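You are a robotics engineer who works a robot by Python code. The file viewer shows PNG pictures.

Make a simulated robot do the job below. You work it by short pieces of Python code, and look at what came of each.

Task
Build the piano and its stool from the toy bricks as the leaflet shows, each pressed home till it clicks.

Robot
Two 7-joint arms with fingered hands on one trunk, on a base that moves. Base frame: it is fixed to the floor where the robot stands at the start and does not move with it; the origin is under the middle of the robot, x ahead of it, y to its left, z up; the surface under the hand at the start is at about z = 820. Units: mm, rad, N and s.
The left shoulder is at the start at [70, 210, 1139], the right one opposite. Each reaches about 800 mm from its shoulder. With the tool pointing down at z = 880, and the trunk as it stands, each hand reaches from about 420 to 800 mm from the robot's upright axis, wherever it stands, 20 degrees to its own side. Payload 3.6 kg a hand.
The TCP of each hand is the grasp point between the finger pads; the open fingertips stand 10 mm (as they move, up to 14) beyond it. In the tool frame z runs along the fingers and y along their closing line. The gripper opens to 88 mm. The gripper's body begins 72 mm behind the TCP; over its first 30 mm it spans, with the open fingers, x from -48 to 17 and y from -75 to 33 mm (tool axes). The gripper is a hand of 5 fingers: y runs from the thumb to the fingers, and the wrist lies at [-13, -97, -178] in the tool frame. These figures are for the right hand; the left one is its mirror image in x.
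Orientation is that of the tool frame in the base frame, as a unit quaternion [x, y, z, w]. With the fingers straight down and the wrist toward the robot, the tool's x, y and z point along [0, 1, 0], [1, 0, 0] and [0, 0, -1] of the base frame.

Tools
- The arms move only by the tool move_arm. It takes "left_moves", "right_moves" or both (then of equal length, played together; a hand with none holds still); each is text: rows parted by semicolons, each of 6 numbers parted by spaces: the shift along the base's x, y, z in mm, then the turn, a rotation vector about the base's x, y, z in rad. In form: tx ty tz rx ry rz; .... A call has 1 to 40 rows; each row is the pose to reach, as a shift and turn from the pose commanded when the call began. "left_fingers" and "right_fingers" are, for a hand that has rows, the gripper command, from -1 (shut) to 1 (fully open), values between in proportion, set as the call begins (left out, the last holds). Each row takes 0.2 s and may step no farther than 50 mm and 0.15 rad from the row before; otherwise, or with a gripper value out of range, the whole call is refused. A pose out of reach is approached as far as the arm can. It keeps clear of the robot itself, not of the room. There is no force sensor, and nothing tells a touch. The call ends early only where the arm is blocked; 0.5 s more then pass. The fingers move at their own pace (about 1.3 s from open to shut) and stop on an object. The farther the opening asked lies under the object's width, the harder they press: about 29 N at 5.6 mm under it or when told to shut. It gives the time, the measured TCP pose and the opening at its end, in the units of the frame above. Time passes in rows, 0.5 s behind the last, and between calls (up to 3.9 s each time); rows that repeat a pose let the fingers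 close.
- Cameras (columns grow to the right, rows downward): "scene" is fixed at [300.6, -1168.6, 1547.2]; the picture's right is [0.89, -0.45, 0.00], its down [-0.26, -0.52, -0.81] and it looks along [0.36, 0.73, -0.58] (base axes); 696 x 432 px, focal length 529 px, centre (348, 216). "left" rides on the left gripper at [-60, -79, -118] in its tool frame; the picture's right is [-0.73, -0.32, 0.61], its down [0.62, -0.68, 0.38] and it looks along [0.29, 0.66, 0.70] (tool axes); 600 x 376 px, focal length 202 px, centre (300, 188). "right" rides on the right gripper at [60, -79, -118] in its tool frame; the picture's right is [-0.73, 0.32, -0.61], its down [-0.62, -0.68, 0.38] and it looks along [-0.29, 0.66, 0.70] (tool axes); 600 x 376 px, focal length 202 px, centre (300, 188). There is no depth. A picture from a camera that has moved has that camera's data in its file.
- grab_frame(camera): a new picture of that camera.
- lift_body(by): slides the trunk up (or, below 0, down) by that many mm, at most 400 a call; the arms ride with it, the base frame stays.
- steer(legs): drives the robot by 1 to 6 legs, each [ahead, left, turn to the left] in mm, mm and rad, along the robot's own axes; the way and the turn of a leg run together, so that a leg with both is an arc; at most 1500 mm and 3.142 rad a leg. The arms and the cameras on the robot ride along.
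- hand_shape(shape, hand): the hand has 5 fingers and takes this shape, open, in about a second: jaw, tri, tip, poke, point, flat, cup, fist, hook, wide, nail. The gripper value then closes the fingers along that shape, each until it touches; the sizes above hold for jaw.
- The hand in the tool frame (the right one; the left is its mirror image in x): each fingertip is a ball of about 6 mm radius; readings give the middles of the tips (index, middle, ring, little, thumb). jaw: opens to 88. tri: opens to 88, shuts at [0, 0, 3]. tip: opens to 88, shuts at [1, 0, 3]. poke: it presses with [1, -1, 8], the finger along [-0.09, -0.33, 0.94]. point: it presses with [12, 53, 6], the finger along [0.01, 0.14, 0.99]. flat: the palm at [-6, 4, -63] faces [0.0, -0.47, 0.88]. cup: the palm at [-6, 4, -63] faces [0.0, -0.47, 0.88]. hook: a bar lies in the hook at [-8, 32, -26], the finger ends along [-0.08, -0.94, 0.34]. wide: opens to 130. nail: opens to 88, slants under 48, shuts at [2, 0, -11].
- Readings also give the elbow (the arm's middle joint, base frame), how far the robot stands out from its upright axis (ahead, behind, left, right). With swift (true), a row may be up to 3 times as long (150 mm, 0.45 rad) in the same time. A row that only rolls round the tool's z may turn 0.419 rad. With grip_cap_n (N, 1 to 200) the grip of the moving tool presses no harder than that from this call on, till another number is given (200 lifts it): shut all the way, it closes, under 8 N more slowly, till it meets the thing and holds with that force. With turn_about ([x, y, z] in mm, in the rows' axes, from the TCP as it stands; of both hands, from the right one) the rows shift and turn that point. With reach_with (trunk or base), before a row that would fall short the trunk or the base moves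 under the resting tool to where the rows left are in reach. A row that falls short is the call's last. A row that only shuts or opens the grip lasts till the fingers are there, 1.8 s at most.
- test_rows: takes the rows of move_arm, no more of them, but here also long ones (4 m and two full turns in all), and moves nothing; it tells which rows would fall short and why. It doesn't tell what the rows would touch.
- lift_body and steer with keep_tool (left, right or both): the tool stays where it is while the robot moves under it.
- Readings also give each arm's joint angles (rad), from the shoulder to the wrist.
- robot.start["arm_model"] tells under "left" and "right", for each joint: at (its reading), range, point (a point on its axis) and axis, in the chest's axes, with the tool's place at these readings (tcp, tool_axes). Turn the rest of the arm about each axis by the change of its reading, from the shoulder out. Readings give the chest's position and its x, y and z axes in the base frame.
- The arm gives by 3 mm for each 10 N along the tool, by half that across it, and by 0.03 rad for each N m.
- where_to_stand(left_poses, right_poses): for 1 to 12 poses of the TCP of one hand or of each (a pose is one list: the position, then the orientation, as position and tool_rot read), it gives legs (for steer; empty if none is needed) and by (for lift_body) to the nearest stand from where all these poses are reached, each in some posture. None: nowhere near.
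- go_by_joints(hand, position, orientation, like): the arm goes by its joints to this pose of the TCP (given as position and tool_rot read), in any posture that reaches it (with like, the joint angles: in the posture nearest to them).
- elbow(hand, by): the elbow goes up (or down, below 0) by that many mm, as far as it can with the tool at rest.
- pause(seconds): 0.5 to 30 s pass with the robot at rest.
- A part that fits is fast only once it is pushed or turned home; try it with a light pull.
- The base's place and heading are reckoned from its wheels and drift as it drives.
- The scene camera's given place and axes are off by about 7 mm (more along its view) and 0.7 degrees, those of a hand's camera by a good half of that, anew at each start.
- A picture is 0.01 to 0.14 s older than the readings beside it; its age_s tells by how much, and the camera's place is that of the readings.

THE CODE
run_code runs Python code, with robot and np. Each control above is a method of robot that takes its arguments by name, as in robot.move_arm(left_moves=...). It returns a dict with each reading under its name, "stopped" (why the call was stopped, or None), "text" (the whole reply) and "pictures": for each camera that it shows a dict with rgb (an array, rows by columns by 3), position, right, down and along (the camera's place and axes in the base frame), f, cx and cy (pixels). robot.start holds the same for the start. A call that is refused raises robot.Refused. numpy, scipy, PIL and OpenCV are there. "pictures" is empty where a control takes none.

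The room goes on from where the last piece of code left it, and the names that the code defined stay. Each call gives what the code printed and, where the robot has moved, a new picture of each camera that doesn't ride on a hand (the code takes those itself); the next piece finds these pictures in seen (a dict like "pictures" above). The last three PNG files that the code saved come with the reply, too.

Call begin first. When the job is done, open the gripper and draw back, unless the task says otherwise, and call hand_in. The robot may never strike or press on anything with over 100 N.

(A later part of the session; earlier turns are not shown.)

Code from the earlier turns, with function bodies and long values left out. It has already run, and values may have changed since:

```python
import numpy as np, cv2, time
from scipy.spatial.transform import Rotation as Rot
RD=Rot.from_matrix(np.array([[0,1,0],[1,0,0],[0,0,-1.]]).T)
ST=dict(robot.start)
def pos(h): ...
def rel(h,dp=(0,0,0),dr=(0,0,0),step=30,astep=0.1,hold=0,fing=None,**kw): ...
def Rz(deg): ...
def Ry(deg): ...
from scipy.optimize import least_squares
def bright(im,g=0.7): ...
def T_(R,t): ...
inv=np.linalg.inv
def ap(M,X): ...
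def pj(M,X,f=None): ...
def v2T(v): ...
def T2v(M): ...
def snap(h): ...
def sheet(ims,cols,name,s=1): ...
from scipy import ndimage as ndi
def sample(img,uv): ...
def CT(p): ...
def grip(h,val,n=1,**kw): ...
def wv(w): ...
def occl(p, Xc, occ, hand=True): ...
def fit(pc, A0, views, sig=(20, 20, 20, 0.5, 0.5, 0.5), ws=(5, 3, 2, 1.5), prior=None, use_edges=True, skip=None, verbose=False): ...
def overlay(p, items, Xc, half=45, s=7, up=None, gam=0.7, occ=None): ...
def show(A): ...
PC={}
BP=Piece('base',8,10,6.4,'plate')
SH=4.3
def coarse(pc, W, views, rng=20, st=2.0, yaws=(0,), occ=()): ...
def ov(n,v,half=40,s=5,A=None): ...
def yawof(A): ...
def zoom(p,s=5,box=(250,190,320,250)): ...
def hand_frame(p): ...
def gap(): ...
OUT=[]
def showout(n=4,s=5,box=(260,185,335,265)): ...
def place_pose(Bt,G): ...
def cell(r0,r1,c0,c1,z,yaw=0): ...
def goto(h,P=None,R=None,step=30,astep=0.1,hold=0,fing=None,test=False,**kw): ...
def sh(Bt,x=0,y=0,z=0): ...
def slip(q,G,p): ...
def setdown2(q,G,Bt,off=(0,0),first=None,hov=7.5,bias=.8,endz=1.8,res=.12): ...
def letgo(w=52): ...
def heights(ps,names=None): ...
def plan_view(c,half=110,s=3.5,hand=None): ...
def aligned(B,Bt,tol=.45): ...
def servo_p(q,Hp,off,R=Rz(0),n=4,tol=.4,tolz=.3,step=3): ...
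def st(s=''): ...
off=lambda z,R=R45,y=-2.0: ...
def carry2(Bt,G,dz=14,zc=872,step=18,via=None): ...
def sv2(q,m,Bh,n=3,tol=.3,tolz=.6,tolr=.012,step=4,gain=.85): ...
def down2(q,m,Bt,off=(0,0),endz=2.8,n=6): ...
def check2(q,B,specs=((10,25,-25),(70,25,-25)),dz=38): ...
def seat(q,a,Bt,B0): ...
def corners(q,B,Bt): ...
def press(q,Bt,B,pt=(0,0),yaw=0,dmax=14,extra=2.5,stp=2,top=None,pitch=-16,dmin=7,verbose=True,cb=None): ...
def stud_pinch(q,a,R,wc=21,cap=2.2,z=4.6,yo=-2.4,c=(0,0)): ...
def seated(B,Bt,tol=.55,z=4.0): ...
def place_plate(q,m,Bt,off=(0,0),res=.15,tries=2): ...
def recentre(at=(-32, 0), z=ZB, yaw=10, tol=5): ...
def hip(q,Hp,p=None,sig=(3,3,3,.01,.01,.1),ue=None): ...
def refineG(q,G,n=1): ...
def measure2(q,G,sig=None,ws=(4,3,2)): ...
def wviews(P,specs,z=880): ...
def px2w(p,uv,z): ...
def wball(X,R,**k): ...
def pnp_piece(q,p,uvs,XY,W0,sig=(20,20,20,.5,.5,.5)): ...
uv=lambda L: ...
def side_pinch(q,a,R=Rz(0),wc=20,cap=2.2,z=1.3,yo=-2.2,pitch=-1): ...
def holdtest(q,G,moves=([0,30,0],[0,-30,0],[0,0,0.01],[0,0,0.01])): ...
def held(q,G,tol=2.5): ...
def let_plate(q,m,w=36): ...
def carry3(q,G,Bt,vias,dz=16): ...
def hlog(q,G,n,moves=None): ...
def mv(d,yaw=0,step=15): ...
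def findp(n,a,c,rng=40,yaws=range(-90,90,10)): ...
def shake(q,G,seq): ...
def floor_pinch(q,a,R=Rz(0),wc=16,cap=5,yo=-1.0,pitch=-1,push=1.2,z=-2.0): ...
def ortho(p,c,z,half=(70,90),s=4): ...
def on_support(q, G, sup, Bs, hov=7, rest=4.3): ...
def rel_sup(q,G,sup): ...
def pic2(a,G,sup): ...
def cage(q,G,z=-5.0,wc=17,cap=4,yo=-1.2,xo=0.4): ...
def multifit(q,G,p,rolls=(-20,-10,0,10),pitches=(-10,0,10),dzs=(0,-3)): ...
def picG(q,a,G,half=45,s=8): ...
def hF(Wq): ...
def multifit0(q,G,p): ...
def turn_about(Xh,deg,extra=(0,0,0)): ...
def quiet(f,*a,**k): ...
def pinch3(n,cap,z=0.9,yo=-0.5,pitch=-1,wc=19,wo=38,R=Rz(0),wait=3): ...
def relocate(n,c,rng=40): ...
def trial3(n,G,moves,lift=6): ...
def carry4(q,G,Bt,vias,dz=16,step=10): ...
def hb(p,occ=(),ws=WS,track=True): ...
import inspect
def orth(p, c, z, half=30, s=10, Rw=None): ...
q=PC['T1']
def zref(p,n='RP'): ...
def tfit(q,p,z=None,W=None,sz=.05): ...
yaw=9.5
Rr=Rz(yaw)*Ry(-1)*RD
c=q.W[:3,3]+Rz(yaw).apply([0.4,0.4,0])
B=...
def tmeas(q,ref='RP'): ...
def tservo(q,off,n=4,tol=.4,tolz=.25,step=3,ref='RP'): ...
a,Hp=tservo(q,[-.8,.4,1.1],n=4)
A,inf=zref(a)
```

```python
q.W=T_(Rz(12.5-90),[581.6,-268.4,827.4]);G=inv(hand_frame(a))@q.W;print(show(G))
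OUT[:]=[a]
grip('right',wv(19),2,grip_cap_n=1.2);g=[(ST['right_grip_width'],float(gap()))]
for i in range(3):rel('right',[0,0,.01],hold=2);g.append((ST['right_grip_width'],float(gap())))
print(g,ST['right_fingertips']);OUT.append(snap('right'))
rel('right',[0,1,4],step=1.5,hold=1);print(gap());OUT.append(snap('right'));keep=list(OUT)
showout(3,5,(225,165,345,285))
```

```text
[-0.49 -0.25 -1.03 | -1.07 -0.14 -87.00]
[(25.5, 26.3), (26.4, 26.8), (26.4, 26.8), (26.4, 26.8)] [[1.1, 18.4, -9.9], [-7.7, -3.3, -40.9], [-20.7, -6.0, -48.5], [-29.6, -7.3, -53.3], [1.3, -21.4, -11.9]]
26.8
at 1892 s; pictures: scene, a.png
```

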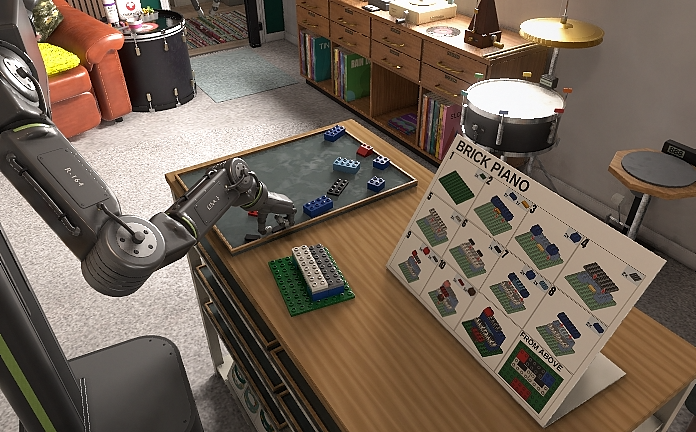

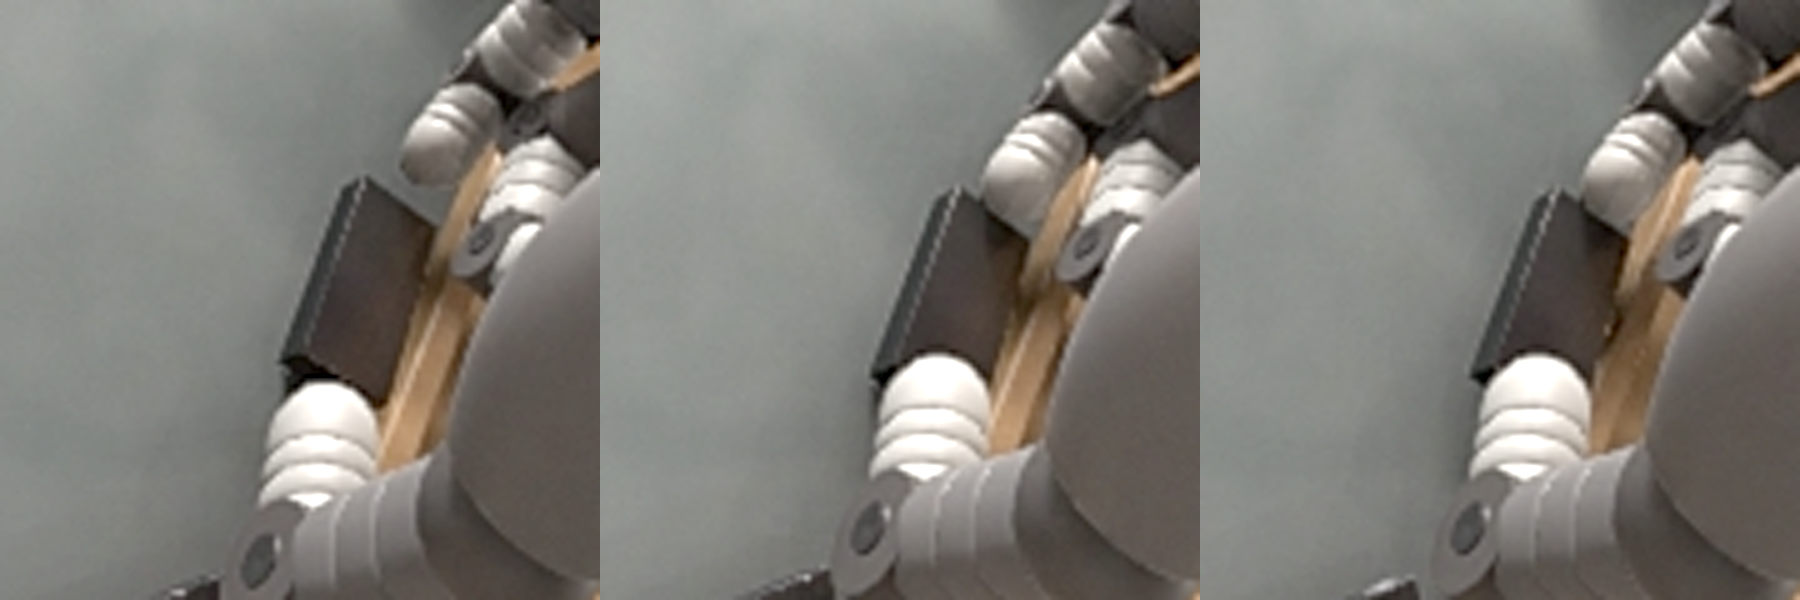

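```python
rel('right',[0,25,1],step=5,hold=1);print(gap())
a=snap('right');C=inv(CT(a))@hand_frame(a)
G0=G.copy();G0[0,3]=-2.0
def ovh(q,a,G,half=30,s=10):
    M=inv(CT(a))@hand_frame(a)@G;return bright(overlay(a,[(q,M,(255,0,255))],ap(M,[0,0,q.h/2]),half,s))
ims=[]
for sg in [(2,2,2,.15,.1,.1),(2,2,.3,.15,.02,.1)]:
    G1,inf=fit(q,G0,[(a,C,[])],sig=sg,ws=(3,2,1.5));print(show(G1),inf);ims.append(ovh(q,a,G1))
sheet(ims+[bright(zoom(a,10,(255,192,315,252)))],3,'a.png')
```

```text
26.8
[-1.24 -1.91 -3.98 | -1.49 -0.95 -88.66] {'ne': 71, 'ns': 0, 'inl': 0.99, 'sd': array([0.424, 0.63 , 0.829, 1.138, 0.95 , 0.497]), 'cost': np.float64(6.149144927452853)}
[-3.16 -0.63 -1.26 | -3.60 -0.40 -89.44] {'ne': 70, 'ns': 0, 'inl': 0.99, 'sd': array([0.169, 0.273, 0.281, 0.88 , 0.752, 0.438]), 'cost': np.float64(10.519048766462411)}
at 1894 s; pictures: scene, a.png
```

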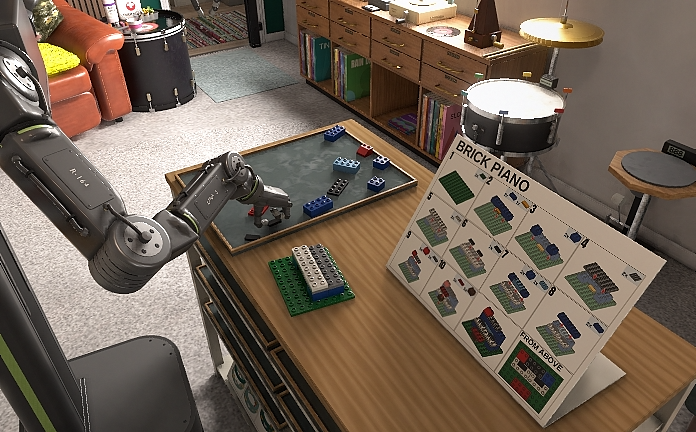

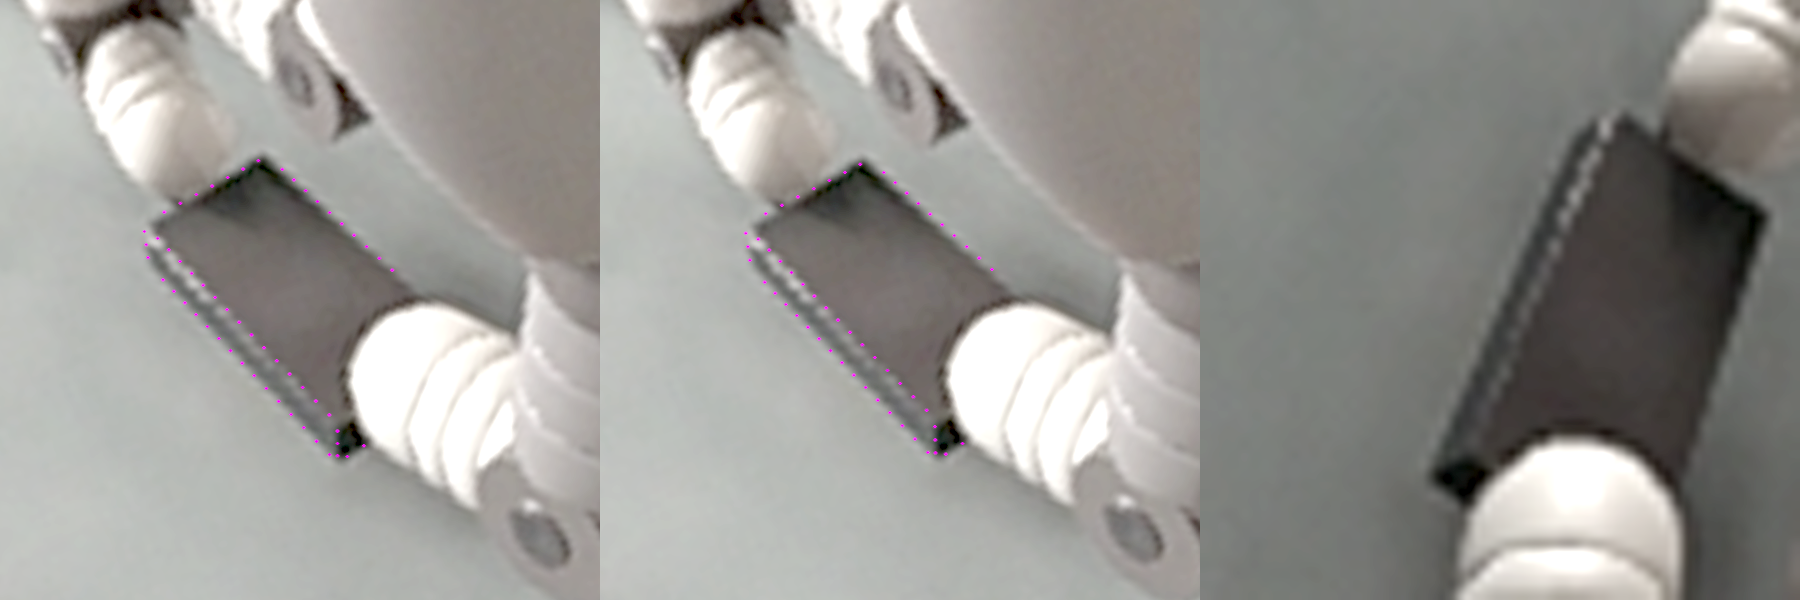

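```python
def hrp(a=None,ref='RP',Hp=None):
    # hand pose in the ref piece's frame (tilt tied to the readings)
    a=snap('right') if a is None else a;r=PC[ref];Cb=inv(CT(a))
    W=T_(Rz(yawof(r.W)),r.W[:3,3])
    A,sc=coarse(r,W,[(a,Cb)],4,1.,(0,))
    A,inf=fit(r,A,[(a,Cb,[])],sig=(3,3,3,.003,.003,.1),ws=(3,2,1.5),use_edges=False);r.W=A
    return a,inv(A)@hand_frame(a),inf
goto('right',[592,-218,834],step=6,hold=1);print(gap())
a,Hr,inf=hrp();print(show(Hr),inf['ns'])
rel('right',[0,0,2.0-Hr[2,3]],step=1.5,hold=1);a,Hr,inf=hrp();print(show(Hr),inf['ns'],gap());OUT[:]=[a]
grip('right',wv(38),2);a,Hr,inf=hrp();print(show(Hr),inf['ns'],gap());OUT.append(a)
showout(2,6,(215,145,345,285))
```

```text
26.8
[48.32 -22.56 6.28 | -0.15 -1.21 54.37] 8
[48.51 -22.07 2.37 | -0.18 -1.16 54.48] 8 26.8
[48.55 -22.13 2.15 | -0.17 -1.17 54.47] 8 37.7
at 1898 s; pictures: scene, a.png
```

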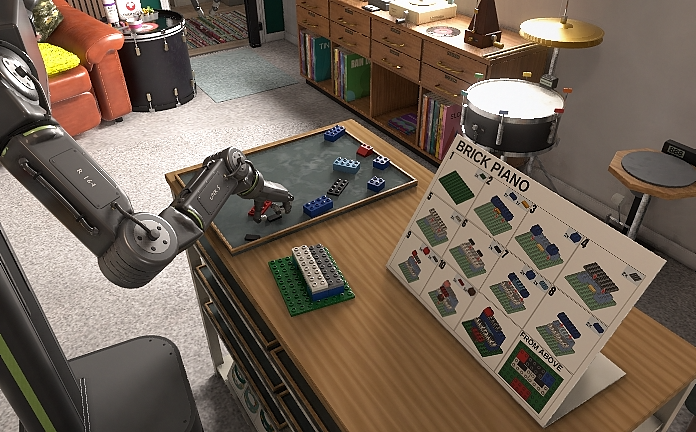

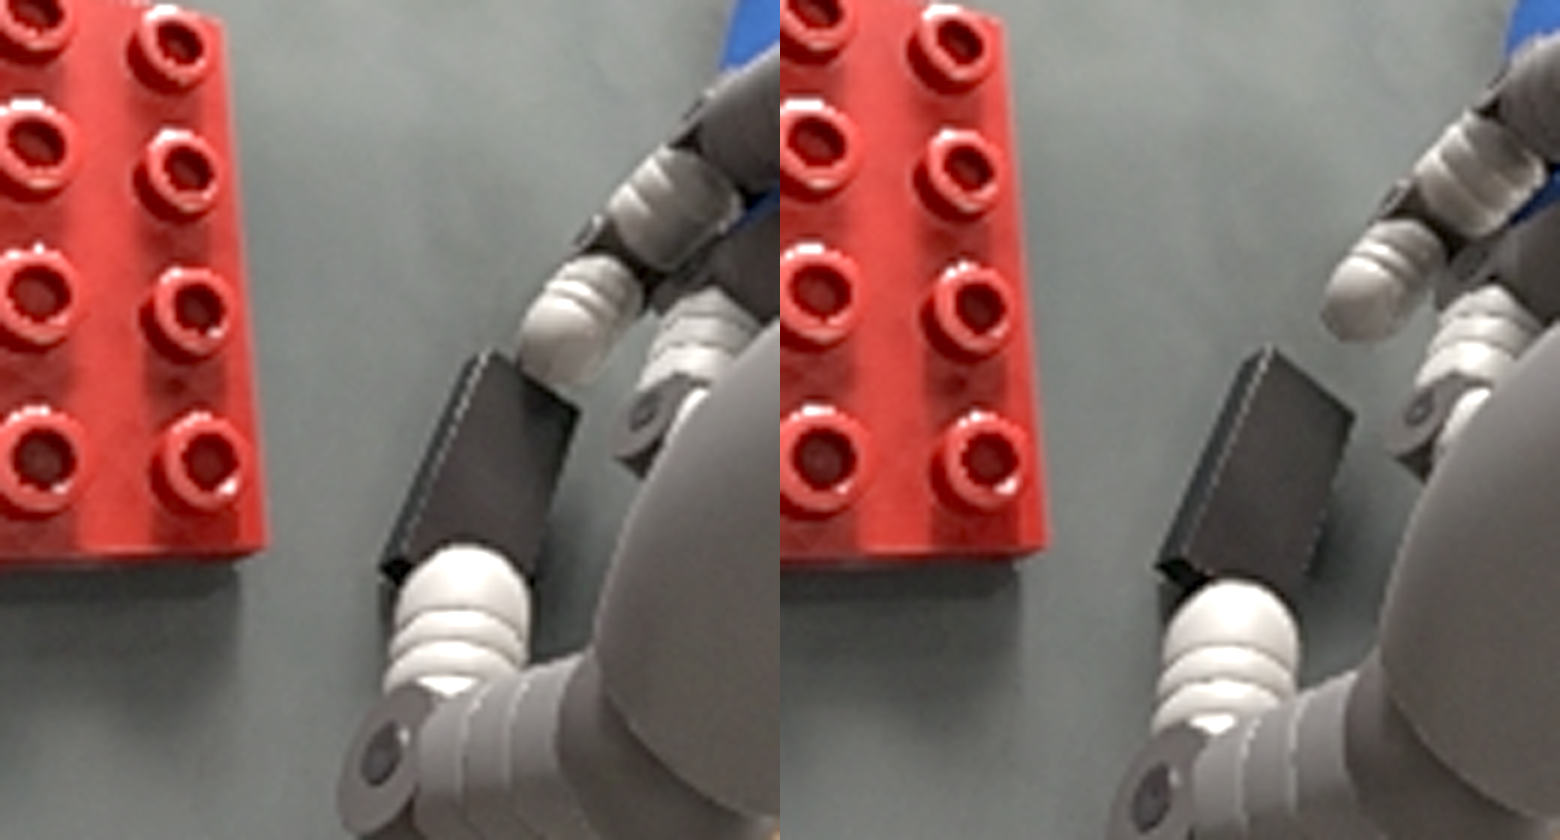

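```python
def sil_edges(p,pc,M,occ=(),ds=1.0):
    o=inv(M)[:3,3];fr=pc.N@o-pc.D;X=[];Tn=[];ID=[]
    for k,(i,j,f1,f2) in enumerate(pc.edges):
        if not (max(fr[f1],fr[f2])>0 and min(fr[f1],fr[f2])<=0):continue
        a,b=pc.V[i],pc.V[j];L=np.linalg.norm(b-a);t=(b-a)/L
        for u in np.arange(1.6,L-1.59,ds): X.append(a+t*u);Tn.append(t);ID.append(k)
    X=np.array(X);Tn=np.array(Tn);ID=np.array(ID);Xc=ap(M,X);uv=pj(M,X)
    ok=(uv>6).all(1)&(uv<[594,370]).all(1)&~occl(p,Xc,occ);return X[ok],Tn[ok],ID[ok]
def sil_meas(p,pc,M,occ=(),w=2.5,gmin=5):
    X,Tn,ID=sil_edges(p,pc,M,occ)
    uv=pj(M,X);t=pj(M,X+Tn*.1)-uv;t/=np.linalg.norm(t,axis=1,keepdims=True);n=np.c_[-t[:,1],t[:,0]]
    c=pj(M,np.array([[0,0,pc.h/2]]))[0];n*=np.sign(((uv-c)*n).sum(1))[:,None]   # outward
    s=np.arange(-w-1,w+1.01,.25)
    Gd=uv[:,None,None]+n[:,None,None]*s[None,:,None,None]+t[:,None,None]*np.array([-1.,-.5,0,.5,1.])[None,None,:,None]
    I=sample(p['rgb'].astype(np.float32),Gd).mean(2).mean(-1)
    g=ndi.gaussian_filter1d(I,1.6,axis=1,order=1,mode='nearest')*4
    pk=(g[:,1:-1]>=g[:,:-2])&(g[:,1:-1]>g[:,2:])&(abs(s[1:-1])<=w)&(g[:,1:-1]>0)
    sc=np.where(pk,np.abs(g[:,1:-1])**.7*np.exp(-.5*(s[1:-1]/(w*.8))**2),0);k=sc.argmax(1)+1;ii=np.arange(len(X))
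    a,b,c=g[ii,k-1],g[ii,k],g[ii,k+1];off=s[k]+.25*(a-c)/(2*(a-2*b+c)-1e-9);ok=(sc.max(1)>0)&(b>gmin)
    return X[ok],n[ok],((uv*n).sum(1)+off)[ok],np.clip(b[ok]/15,.3,1),ID[ok]
SB=[0.4]
def sfit(pc,A0,views,sig,ws=(3,2,1.5),bias=None,bs=.05,prior=None):
    A=A0.copy();Pr=A0 if prior is None else prior;sig=np.array(sig,float);b=SB[0] if bias is None else bias;b0=b
    for w in ws:
        ms=[(C,sil_meas(p,pc,C@A,[(r,C@B) for r,B in occ],w)) for p,C,occ in views]
        def res(v):
            An=A@v2T(v[:6]);return np.concatenate([((pj(C@An,e[0])*e[1]).sum(1)-v[6]-e[2])*e[3]/.3 for C,e in ms if len(e[0])])
        k=max(1,w/1.5)
        def f(v):
            r=res(v);return np.r_[np.sign(r)*k*np.sqrt(np.log1p((r/k)**2)),T2v(inv(Pr)@A@v2T(v[:6]))/sig,(v[6]-b0)/bs]
        o=least_squares(f,np.r_[np.zeros(6),b],x_scale=[1,1,1,.03,.03,.03,1],max_nfev=30);rr=res(o.x);A=A@v2T(o.x[:6]);b=o.x[6]
    per=[];i=0
    for C,e in ms:
        r=((pj(C@A,e[0])*e[1]).sum(1)-b-e[2]);per.append({int(k):(round(float(np.median(r[e[4]==k])),2),int((e[4]==k).sum())) for k in np.unique(e[4])})
    return A,dict(ne=len(rr),inl=round(float((abs(rr)<1.5).mean()),2),b=round(b,2),per=per,sd=(np.sqrt(np.diag(inv(o.jac.T@o.jac+1e-9*np.eye(7))))*[1,1,1,57,57,57,1]).round(2))
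VS=[(a,Hr)]
rel('right',[0,0,16],step=6);
for P,yw in [([612,-225,848],9.5),([612,-205,848],50),([595,-200,850],86),([600,-235,848],-25)]:
    goto('right',P,Rz(yw)*Ry(-1)*RD,step=15,astep=.12,hold=1);a,Hr,inf=hrp();VS.append((a,Hr));print(show(Hr),inf['ns'])
T0=VS[0][1]@T_(Rz(-89.4),[-2.7,-.9,-2.2]);T0=T_(Rz(yawof(T0)),np.r_[T0[:2,3],0])
vw=[(p,inv(CT(p))@hand_frame(p)@inv(H),[]) for p,H in VS]
T1r,inf=sfit(q,T0,vw,(3,3,.02,.001,.001,.1),bs=1);print(show(T1r),inf)
T1f,inf=sfit(q,T1r,vw,(3,3,2,.05,.05,.1),bs=1);print(show(T1f),inf)
SB[0]=inf['b']
for v in vw:
    A,inf=sfit(q,T1r,[v],(3,3,.02,.001,.001,.1));print(show(A),inf['inl'],inf['ne'])
sheet([bright(overlay(p,[(q,C@T1r,(255,0,255))],ap(C@T1r,[0,0,3]),24,7)) for p,C,_ in vw],5,'a.png')
```

```text
[66.13 -11.54 21.21 | -0.13 -0.97 54.36] 8
[53.33 3.19 20.59 | 0.04 -0.69 95.05] 8
[36.10 -6.26 22.75 | -0.10 -0.94 131.22] 8
[65.51 -29.76 22.21 | 0.14 -0.91 19.91] 8
[47.16 -24.74 0.03 | -0.03 -0.01 -34.47] {'ne': 358, 'inl': 0.93, 'b': np.float64(0.33), 'per': [{0: (0.13, 29), 2: (0.13, 11), 4: (0.25, 5), 10: (-0.01, 13), 11: (-0.15, 4)}, {0: (0.1, 29), 2: (-0.11, 29), 4: (-0.12, 13), 5: (-0.14, 4), 10: (0.1, 13), 11: (0.1, 4)}, {2: (-0.08, 8), 3: (-0.24, 29), 4: (0.06, 13), 5: (0.64, 4), 7: (-0.1, 4), 10: (0.0, 10)}, {1: (-0.91, 10), 3: (-0.48, 27), 4: (-0.11, 13), 7: (-0.1, 4)}, {0: (0.1, 29), 2: (0.06, 28), 4: (0.61, 8), 10: (-0.17, 13), 11: (0.1, 4)}], 'sd': array([0.02, 0.03, 0.02, 0.06, 0.06, 0.12, 0.02])}
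[46.91 -24.82 0.46 | -0.69 0.26 -34.47] {'ne': 353, 'inl': 0.98, 'b': np.float64(0.37), 'per': [{0: (0.05, 29), 2: (0.14, 11), 4: (0.03, 5), 10: (0.03, 13), 11: (-0.11, 4)}, {0: (0.09, 29), 2: (-0.1, 29), 4: (-0.15, 13), 5: (-0.11, 4), 10: (0.08, 13), 11: (0.11, 4)}, {2: (-0.26, 8), 3: (-0.06, 29), 4: (-0.08, 13), 5: (0.41, 4), 7: (0.09, 4), 10: (0.0, 10)}, {1: (-0.69, 8), 3: (-0.09, 27), 4: (-0.16, 13), 7: (0.14, 4)}, {0: (-0.04, 29), 2: (0.1, 27), 4: (0.77, 6), 10: (-0.28, 13), 11: (-0.03, 4)}], 'sd': array([0.05, 0.04, 0.06, 0.27, 0.57, 0.12, 0.03])}
[47.26 -24.67 0.03 | -0.03 -0.01 -34.11] 1.0 62
[47.18 -24.84 0.03 | -0.03 -0.01 -34.33] 1.0 92
[47.07 -24.64 0.03 | -0.03 -0.01 -34.76] 1.0 68
[46.84 -24.51 0.03 | -0.03 -0.01 -34.12] 0.94 51
[47.27 -24.63 0.03 | -0.02 -0.01 -34.06] 0.95 82
at 1907 s; pictures: scene, a.png
```

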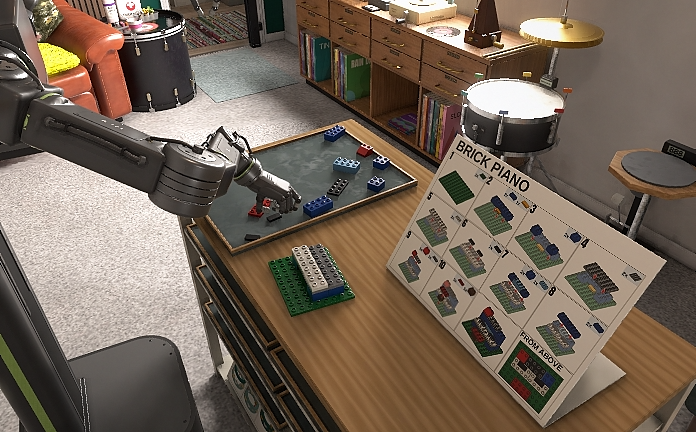

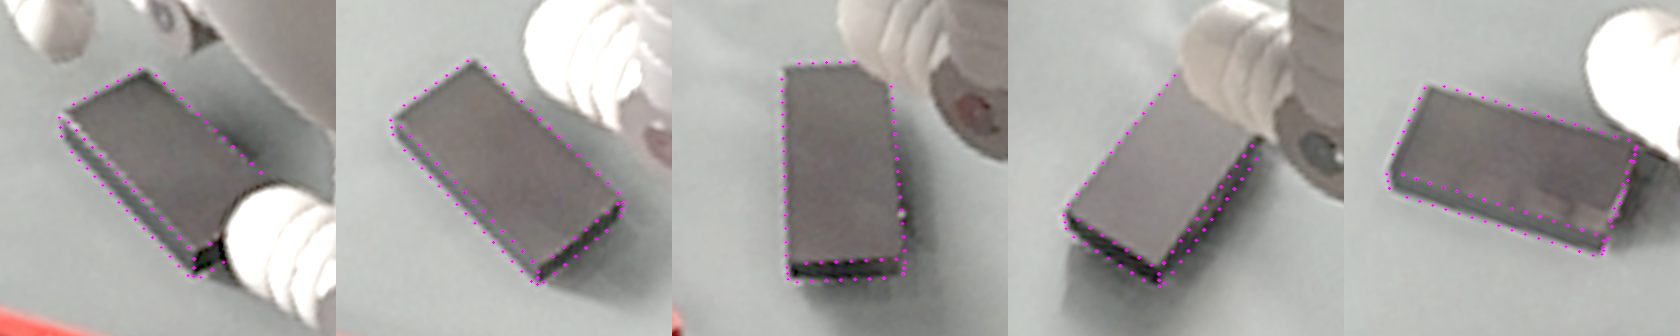

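```python
SB[0]=.36
def rservo(Tt,off,Rh,n=4,tol=.35,tolz=.2,step=3,ref='RP'):
    # Tt: tile in ref frame; off,Rh: wanted hand pose in the tile frame
    for i in range(n+1):
        a,Hr,inf=hrp(ref=ref);Hp=inv(Tt)@Hr;d=np.array(off,float)-Hp[:3,3];dr=(Rh*Rot.from_matrix(Hp[:3,:3]).inv()).as_rotvec();print('   ',show(Hp),inf['ns'])
        if (np.hypot(d[0],d[1])<tol and abs(d[2])<tolz) or i==n:break
        Rw=(PC[ref].W@Tt)[:3,:3];k=1 if np.linalg.norm(d)>1.5 else .8
        rel('right',Rw@d*k,Rw@dr if np.linalg.norm(dr)>.01 else (0,0,0),step=step,hold=1)
    return a,Hp
def theld(q,G,sig=(1,1,.1,.03,.15,.06),ws=(2.5,1.5),a=None,occ=()):
    a=snap('right') if a is None else a;C=inv(CT(a))@hand_frame(a);G2,inf=sfit(q,G,[(a,C,list(occ))],sig,ws)
    print('t %.1f gap %.1f G'%(ST['clock'],gap()),show(G2),inf['ne'],inf['inl']);return a,G2,inf
def tpinch(q,Tt,z=1.6,cap=1.2):
    W=PC['RP'].W@Tt;Rh=Rz(90)*Ry(-1)
    goto('right',np.r_[W[:2,3],848],Rot.from_matrix(W[:3,:3])*Rh*RD,step=15,astep=.12,hold=1,fing=wv(38))
    rservo(Tt,[.5,1.2,z+4.5],Rh,n=1,step=6);a,Hp=rservo(Tt,[.5,1.2,z],Rh,n=5)
    grip('right',wv(19),2,grip_cap_n=cap);g=[float(gap())]
    for i in range(2):rel('right',[0,0,.01],hold=2);g.append(float(gap()))
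    a,Hr,inf=hrp();G=inv(Hr)@Tt;print(g,show(G),ST['right_fingertips'][0],ST['right_fingertips'][4]);OUT[:]=[a]
    G[2,3]+=.25
    a,G,inf=theld(q,G,(2,2,.03,.004,.004,.1),(3,2,1.5),a=a);return G
Tt=T_(Rz(-34.4),[47.1,-24.7,0])
G=tpinch(q,Tt)
rel('right',[0,0,5],step=1.5,hold=1);a,G,inf=theld(q,G)
rel('right',[15,-10,0],[0,0,.4],step=5,astep=.06,hold=1);a,G,inf=theld(q,G)
sheet([ovh(q,a,G)],1,'a.png')
```

```text
[2.05 0.59 19.85 | -0.47 -0.75 89.96] 8
    [0.12 0.56 6.36 | -0.41 -0.90 90.02] 8
    [0.13 0.54 6.37 | -0.40 -0.90 90.01] 8
    [0.54 1.55 1.99 | -0.51 -0.70 90.05] 8
    [0.31 0.73 1.21 | -0.05 -0.99 89.99] 8
    [0.63 1.15 1.15 | -0.02 -1.05 90.06] 8
    [1.01 1.32 1.50 | -0.07 -1.06 89.98] 8
    [0.26 1.61 1.73 | 0.02 -1.10 90.04] 8
[25.6, 26.3, 27.2] [-1.22 0.55 -2.18 | -1.11 0.01 -90.08] [2.2, 18.2, -11.4] [0.9, -22.0, -12.7]
t 1916.1 gap 27.2 G [-2.59 0.87 -1.91 | -1.22 0.07 -87.92] 65 0.98
t 1917.7 gap 20.2 G [-4.18 2.13 -1.90 | -2.87 -21.42 -87.75] 58 0.9
t 1919.8 gap 18.6 G [-4.15 2.55 -2.07 | -1.39 -24.72 -91.74] 6 0.33
at 1920 s; pictures: scene, a.png
```

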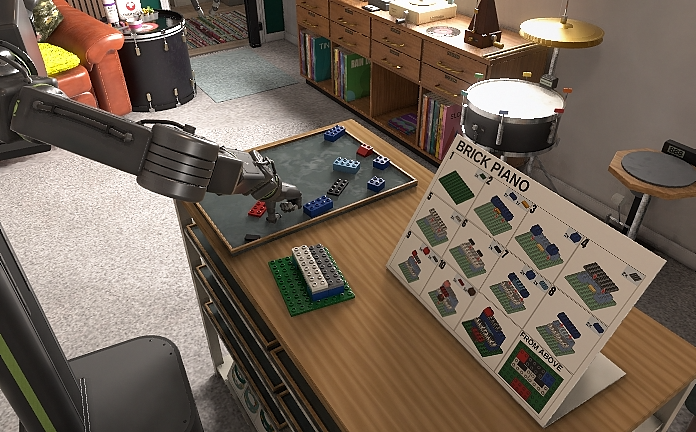

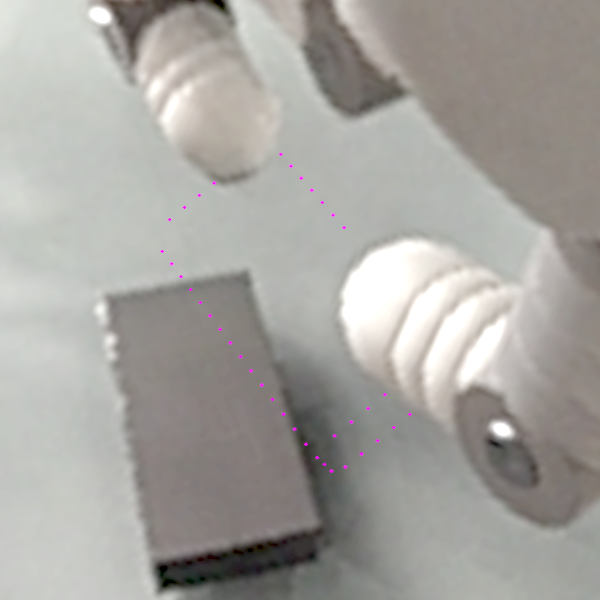

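```python
def tlocate(q,Tt,rng=6,yaws=(-10,-5,0,5,10)):
    a,Hr,inf=hrp();R_=PC['RP'].W;W=R_@Tt;W=T_(Rz(yawof(W)),W[:3,3]);A,sc=coarse(q,W,[(a,inv(CT(a)))],rng,1.,yaws)
    A=inv(R_)@A;A=T_(Rz(yawof(A)),np.r_[A[:2,3],.25]);A,inf=sfit(q,A,[(a,inv(CT(a))@R_,[])],(3,3,.02,.001,.001,.1));A[2,3]=0
    print('tile',show(A),'sc %.2f'%sc,inf['ne'],inf['inl']);q.W=R_@A;return A
def tpinch(q,Tt,z=1.1,cap=1.2):
    W=PC['RP'].W@Tt;Rh=Rz(90)*Ry(-1)
    goto('right',np.r_[W[:2,3],845],Rot.from_matrix(W[:3,:3])*Rh*RD,step=15,astep=.12,hold=1,fing=wv(38))
    Tt=tlocate(q,Tt)
    rservo(Tt,[.5,1.2,z+3.5],Rh,n=1,step=6);a,Hp=rservo(Tt,[.5,1.2,z],Rh,n=5,tol=.5)
    grip('right',wv(19),2,grip_cap_n=cap);g=[float(gap())]
    for i in range(2):rel('right',[0,0,.01],hold=2);g.append(float(gap()))
    a,Hr,inf=hrp();G=inv(Hr)@Tt;print(g,show(G),ST['right_fingertips'][0],ST['right_fingertips'][4]);OUT[:]=[a]
    G[2,3]+=.25
    a,G,inf=theld(q,G,(2,2,.03,.004,.004,.1),(3,2,1.5),a=a);return G,Tt
rel('right',[0,0,10],step=5)
G,Tt=tpinch(q,Tt,1.0)
rel('right',[0,0,4],step=1.5,hold=1);a,G,inf=theld(q,G);print(ST['right_fingertips'][0],ST['right_fingertips'][4])
sheet([ovh(q,a,G)],1,'a.png')
```

```text
tile [46.14 -25.44 0.00 | -0.00 0.00 -32.36] sc 0.77 74 1.0
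    [-0.37 2.99 19.58 | 0.12 -1.03 88.07] 8
    [0.53 1.17 4.86 | 0.13 -0.74 89.90] 8
    [0.52 1.16 4.88 | 0.13 -0.74 89.90] 8
    [0.61 1.43 0.60 | 0.01 -0.78 89.84] 8
    [0.39 1.45 0.43 | -0.02 -0.77 89.74] 8
    [0.34 1.10 0.79 | 0.00 -0.82 89.83] 8
    [0.31 0.72 1.09 | 0.11 -0.85 89.85] 8
    [0.34 1.32 1.41 | 0.08 -0.76 89.84] 8
[24.3, 23.3, 21.9] [-1.33 0.27 -2.11 | -0.81 -0.05 -89.93] [2.2, 14.9, -10.5] [1.0, -20.0, -12.7]
t 1929.0 gap 21.9 G [-4.88 0.68 -1.81 | -0.87 0.01 -88.11] 63 0.94
t 1930.4 gap 19.2 G [-5.31 1.60 -1.82 | -1.87 -19.80 -88.01] 55 0.87
[2.2, 14.9, -10.5] [0.7, -17.3, -12.3]
at 1930 s; pictures: scene, a.png
```

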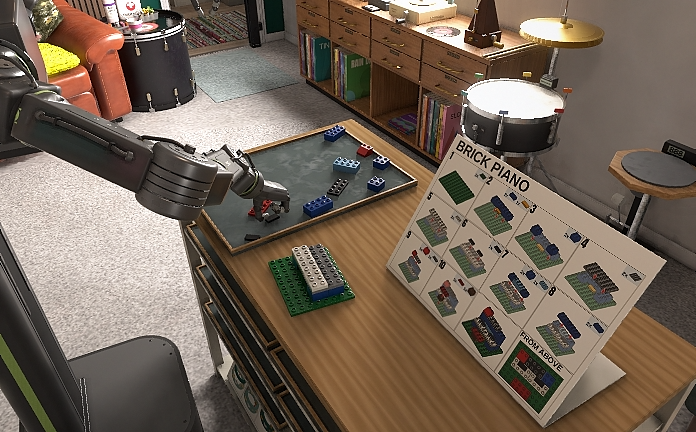

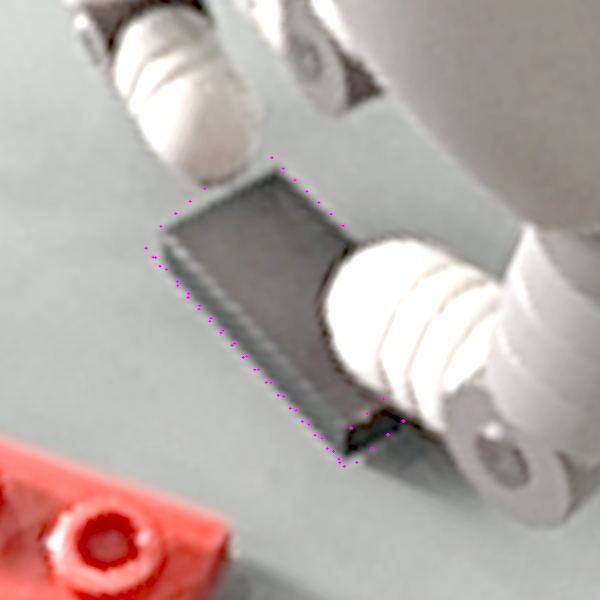

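```python
def rservo(Tt,off,Rh,n=4,tol=.35,tolz=.2,step=3,ref='RP',hold=1):
    for i in range(n+1):
        a,Hr,inf=hrp(ref=ref);Hp=inv(Tt)@Hr;d=np.array(off,float)-Hp[:3,3];dr=(Rh*Rot.from_matrix(Hp[:3,:3]).inv()).as_rotvec();print('   ',show(Hp),inf['ns'])
        if (np.hypot(d[0],d[1])<tol and abs(d[2])<tolz and i>0) or i==n:break
        Rw=(PC[ref].W@Tt)[:3,:3];k=1 if np.linalg.norm(d)>1.5 else .7
        rel('right',Rw@d*k,Rw@dr if np.linalg.norm(dr)>.01 else (0,0,0),step=step,hold=hold)
    return a,Hp
def tpinch(q,Tt,z=.6,cap=1.2,pitch=-1.7,xo=.2):
    W=PC['RP'].W@Tt;Rh=Rz(90)*Ry(pitch)
    goto('right',np.r_[W[:2,3],842],Rot.from_matrix(W[:3,:3])*Rh*RD,step=10,astep=.12,hold=2,fing=wv(38))
    Tt=tlocate(q,Tt)
    rservo(Tt,[xo,1.2,z+3],Rh,n=1,step=4,hold=4);a,Hp=rservo(Tt,[xo,1.2,z],Rh,n=4,tol=.5,step=1.5,hold=5)
    grip('right',wv(19),2,grip_cap_n=cap);g=[float(gap())]
    for i in range(2):rel('right',[0,0,.01],hold=2);g.append(float(gap()))
    a,Hr,inf=hrp();G=inv(Hr)@Tt;print(g,show(G),ST['right_fingertips'][0],ST['right_fingertips'][4]);OUT[:]=[a]
    G[2,3]+=.25
    a,G,inf=theld(q,G,(2,2,.03,.004,.004,.1),(3,2,1.5),a=a);return G,Tt
rel('right',[0,0,6],step=5)
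Tt=Tt@T_(Rz(0),[0,-3,0])
G,Tt=tpinch(q,Tt,.7)
rel('right',[0,0,4],step=1.5,hold=1);a,G,inf=theld(q,G);print(ST['right_fingertips'][0],ST['right_fingertips'][4])
sheet([ovh(q,a,G)],1,'a.png')
```

```text
tile [43.86 -28.38 0.00 | -0.01 0.00 -30.70] sc 0.71 75 0.99
    [1.72 2.21 13.15 | -0.20 -1.89 88.20] 8
    [-0.44 1.69 3.88 | -0.11 -1.71 89.82] 8
    [-0.44 1.69 3.87 | -0.11 -1.71 89.81] 8
    [0.26 1.04 0.66 | -0.25 -1.78 89.86] 8
[27.0, 27.0, 27.0] [-1.13 0.25 -0.82 | -1.77 0.25 -89.85] [2.5, 18.4, -10.8] [1.3, -21.6, -11.4]
t 1937.9 gap 27.0 G [-3.03 0.52 -0.51 | -1.87 0.30 -90.09] 64 1.0
t 1938.9 gap 27.0 G [-3.12 0.56 -0.53 | -2.36 -0.10 -90.54] 71 1.0
[2.5, 18.4, -10.8] [1.3, -21.6, -11.4]
at 1939 s; pictures: scene, a.png
```

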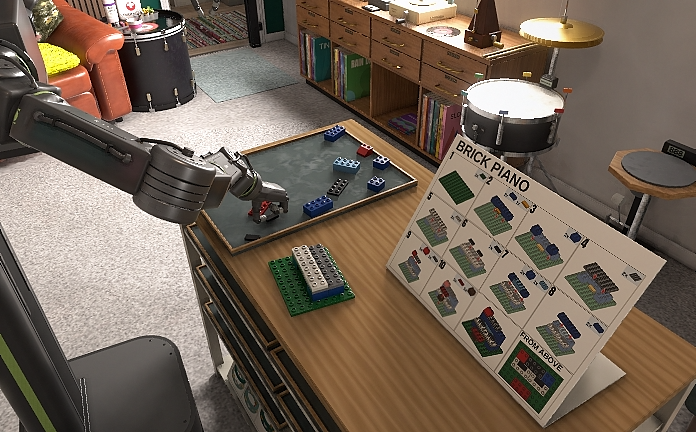

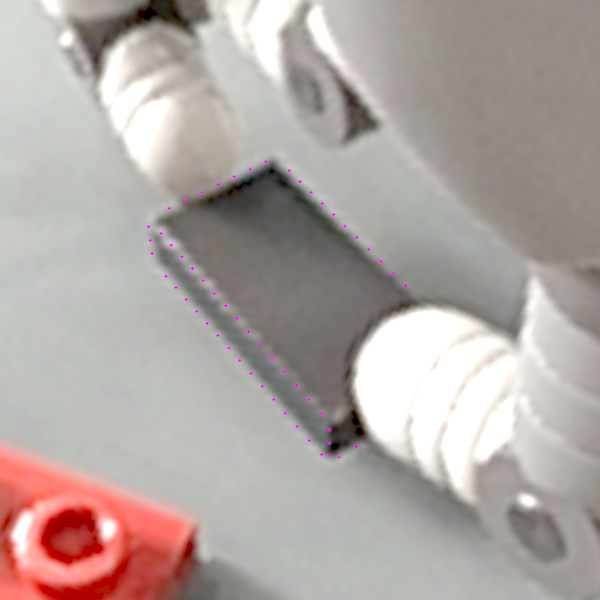

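```python
G1=G.copy()
rel('right',[22,-5,2],step=5,hold=0);a,G,inf=theld(q,G)
goto('right',[625,-215,840],Rz(86)*Ry(-1.7)*RD,step=6,astep=.06,hold=1);a,G,inf=theld(q,G)
print(SH)
Bt=cell(3,3,2,3,38.4,0);print(show(Bt))
P,R=place_pose(sh(Bt,z=10),G);print(P,R.as_euler('xyz',degrees=True),ST['right_joint angles'])
```

```text
t 1940.3 gap 27.0 G [-3.11 0.53 -0.55 | -2.35 -0.46 -90.52] 70 1.0
t 1945.1 gap 25.7 G [-3.07 -0.30 -0.57 | -2.93 -10.07 -91.06] 65 0.95
4.3
[8.00 32.00 38.40 | 0.00 0.00 0.00]
[ 7.753 35.026 49.182] [10.012 -3.11  91.045] [1.606, 0.518, -2.435, 1.288, -0.161, 0.59, 1.395]
at 1945 s; pictures: scene
```

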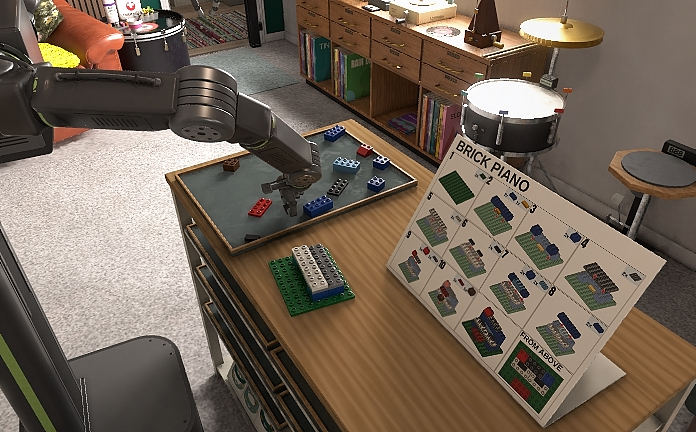

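```python
ims=[ovh(q,a,G)];print(ST['right_fingertips'][0],ST['right_fingertips'][4])
for i in range(2):
    rel('right',[0,0,-3],step=1,hold=6);a,G,inf=theld(q,G,(.5,1,.3,.05,.15,.06));print(ST['right_fingertips'][0],ST['right_fingertips'][4]);ims.append(ovh(q,a,G))
sheet(ims,3,'a.png')
```

```text
[1.8, 17.1, -10.5] [1.3, -21.6, -11.4]
t 1947.0 gap 25.7 G [-2.91 -0.43 -0.77 | -3.03 -11.26 -91.01] 65 0.92
[1.8, 17.1, -10.5] [1.3, -21.6, -11.4]
t 1948.9 gap 25.7 G [-2.84 -0.53 -0.93 | -3.10 -12.82 -91.12] 62 0.9
[1.8, 17.1, -10.5] [1.3, -21.6, -11.4]
at 1949 s; pictures: scene, a.png
```

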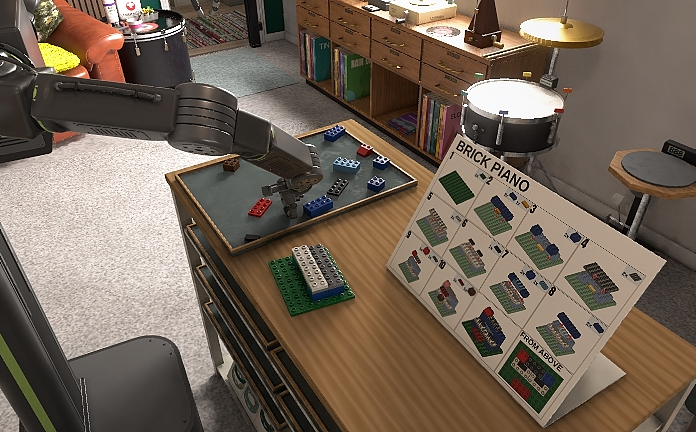

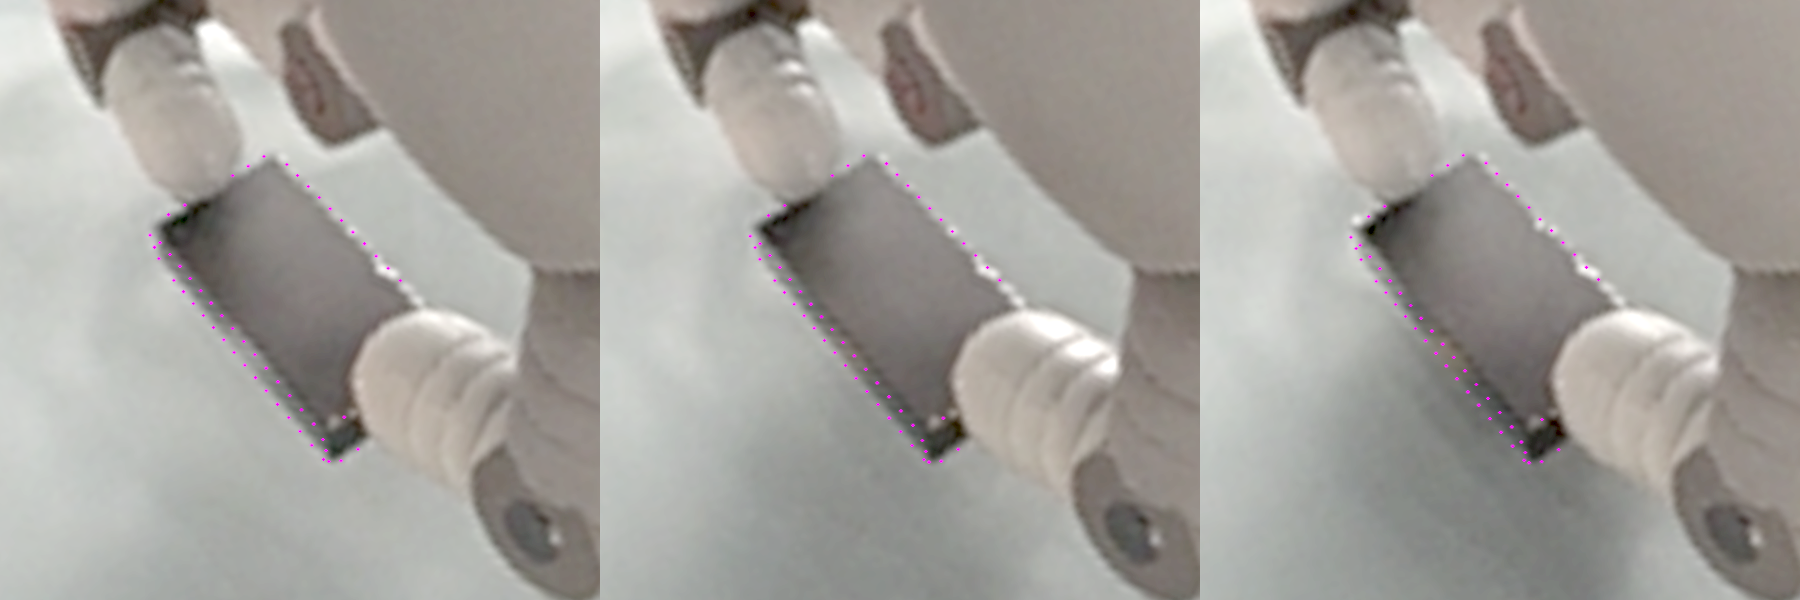

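```python
G=T_(Rot.from_euler('xyz',[-2.9,-11,-91],degrees=True),[-3.0,-.4,-.65]);G1=G.copy()
P,R=place_pose(sh(Bt,z=14),G);Rw=Rot.from_matrix(BP.W[:3,:3])*R*RD;Pw=ap(BP.W,P);print(Pw)
print(goto('right',Pw,Rw,test=True)[:300])
ok=True
for Pv,Rv in [([618,-250,848],None),([606,-320,856],Rw),([598,-345,875],None)]:
    goto('right',Pv,Rv,step=9,astep=.05);print(gap(),ST['right_joint angles'])
    if gap()<24:ok=False;break
if ok:
    goto('right',Pw,Rw,step=9,astep=.05,hold=3);a,G,inf=theld(q,G1,(.5,.5,.15,.02,.05,.06));H=hb(a,occ=[(q,inv(CT(a))@hand_frame(a)@G)]);print(show(H@G),a['inf'],a['bw'])
    sheet([ovh(q,a,G,40,10)],1,'a.png')
```

```text
[ 594.697 -402.642  871.875]
every row is in reach
right fingertips at the last pose, as now bent (base frame): [[595.0, -386.0, 882.0], [609.0, -409.0, 910.0], [624.0, -413.0, 914.0], [634.0, -414.0, 917.0], [595.0, -425.0, 881.0]]
25.7 [1.553, 0.675, -2.271, 1.33, -0.438, 0.656, 1.527]
25.7 [1.478, 0.731, -2.196, 1.087, -0.415, 1.052, 1.463]
25.7 [1.522, 0.796, -2.204, 1.119, -0.436, 1.094, 1.457]
t 1955.9 gap 25.7 G [-3.09 -0.26 -0.70 | -2.90 -8.29 -91.66] 54 0.83
[8.07 33.77 52.85 | 0.08 3.10 -0.45] {'ns': 41, 'inl': 0.88} [ 583.23  -436.994  818.943   -4.118]
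at 1956 s; pictures: scene, a.png
```

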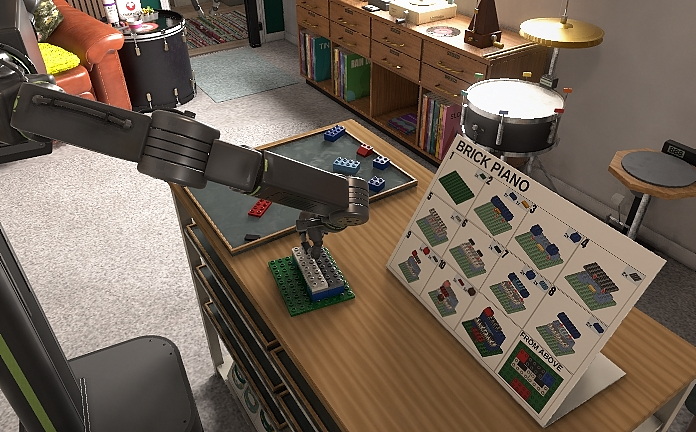

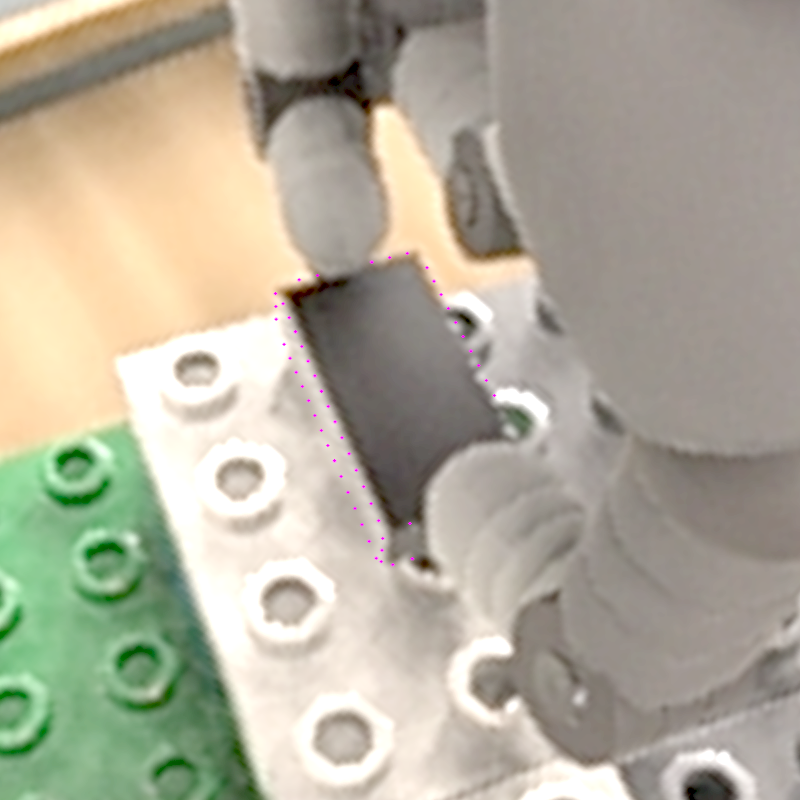

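```python
def sil_edges(p,pc,M,occ=(),ds=1.0):
    o=inv(M)[:3,3];fr=pc.N@o-pc.D;X=[];Tn=[];ID=[]
    for k,(i,j,f1,f2) in enumerate(pc.edges):
        a,b=pc.V[i],pc.V[j]
        if p.get('top'):
            if min(a[2],b[2])<pc.h-.1:continue
        elif not (max(fr[f1],fr[f2])>0 and min(fr[f1],fr[f2])<=0):continue
        L=np.linalg.norm(b-a);t=(b-a)/L
        for u in np.arange(1.6,L-1.59,ds): X.append(a+t*u);Tn.append(t);ID.append(k)
    X=np.array(X);Tn=np.array(Tn);ID=np.array(ID);Xc=ap(M,X);uv=pj(M,X)
    ok=(uv>6).all(1)&(uv<[594,370]).all(1)&~occl(p,Xc,occ);return X[ok],Tn[ok],ID[ok]
src=inspect.getsource(sil_meas).replace("[[0,0,pc.h/2]]","[[0,0,pc.h if p.get('top') else pc.h/2]]");exec(src)
a['top']=True;C=inv(CT(a))@hand_frame(a)
for sg in [(.5,.5,.15,.02,.05,.06),(.5,1,.3,.03,.2,.06),(2,2,2,.05,.2,.06)]:
    G2,inf=sfit(q,G1,[(a,C,[])],sg);print(show(G2),'top centre',ap(G2,[0,0,6.4]).round(2),inf)
G2,inf=sfit(q,G1,[(a,C,[])],(.5,1,.3,.03,.2,.06));sheet([ovh(q,a,G2,30,12)],1,'a.png')
print(ap(G1,[0,0,6.4]))
```

```text
[-3.16 -0.44 -0.66 | -2.14 -9.50 -90.89] top centre [-2.9   0.61  5.64] {'ne': 59, 'inl': 0.88, 'b': np.float64(0.39), 'per': [{2: (0.27, 20), 3: (0.02, 29), 6: (-0.09, 1), 10: (0.01, 9)}], 'sd': array([0.13, 0.15, 0.14, 0.57, 0.99, 0.27, 0.04])}
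[-3.13 -0.42 -0.73 | -1.93 -9.19 -90.88] top centre [-2.9   0.59  5.59] {'ne': 59, 'inl': 0.88, 'b': np.float64(0.39), 'per': [{2: (0.22, 20), 3: (0.02, 29), 6: (-0.02, 1), 10: (-0.0, 9)}], 'sd': array([0.17, 0.23, 0.28, 0.61, 1.07, 0.27, 0.05])}
[-2.26 -1.07 -1.90 | -1.22 -9.97 -90.78] top centre [-2.11  0.04  4.4 ] {'ne': 59, 'inl': 0.88, 'b': np.float64(0.37), 'per': [{2: (0.14, 20), 3: (0.01, 29), 6: (0.0, 1), 10: (-0.01, 9)}], 'sd': array([0.4 , 0.75, 1.01, 0.79, 1.36, 0.28, 0.05])}
[-2.655  0.814  5.624]
at 1956 s; pictures: a.png
```

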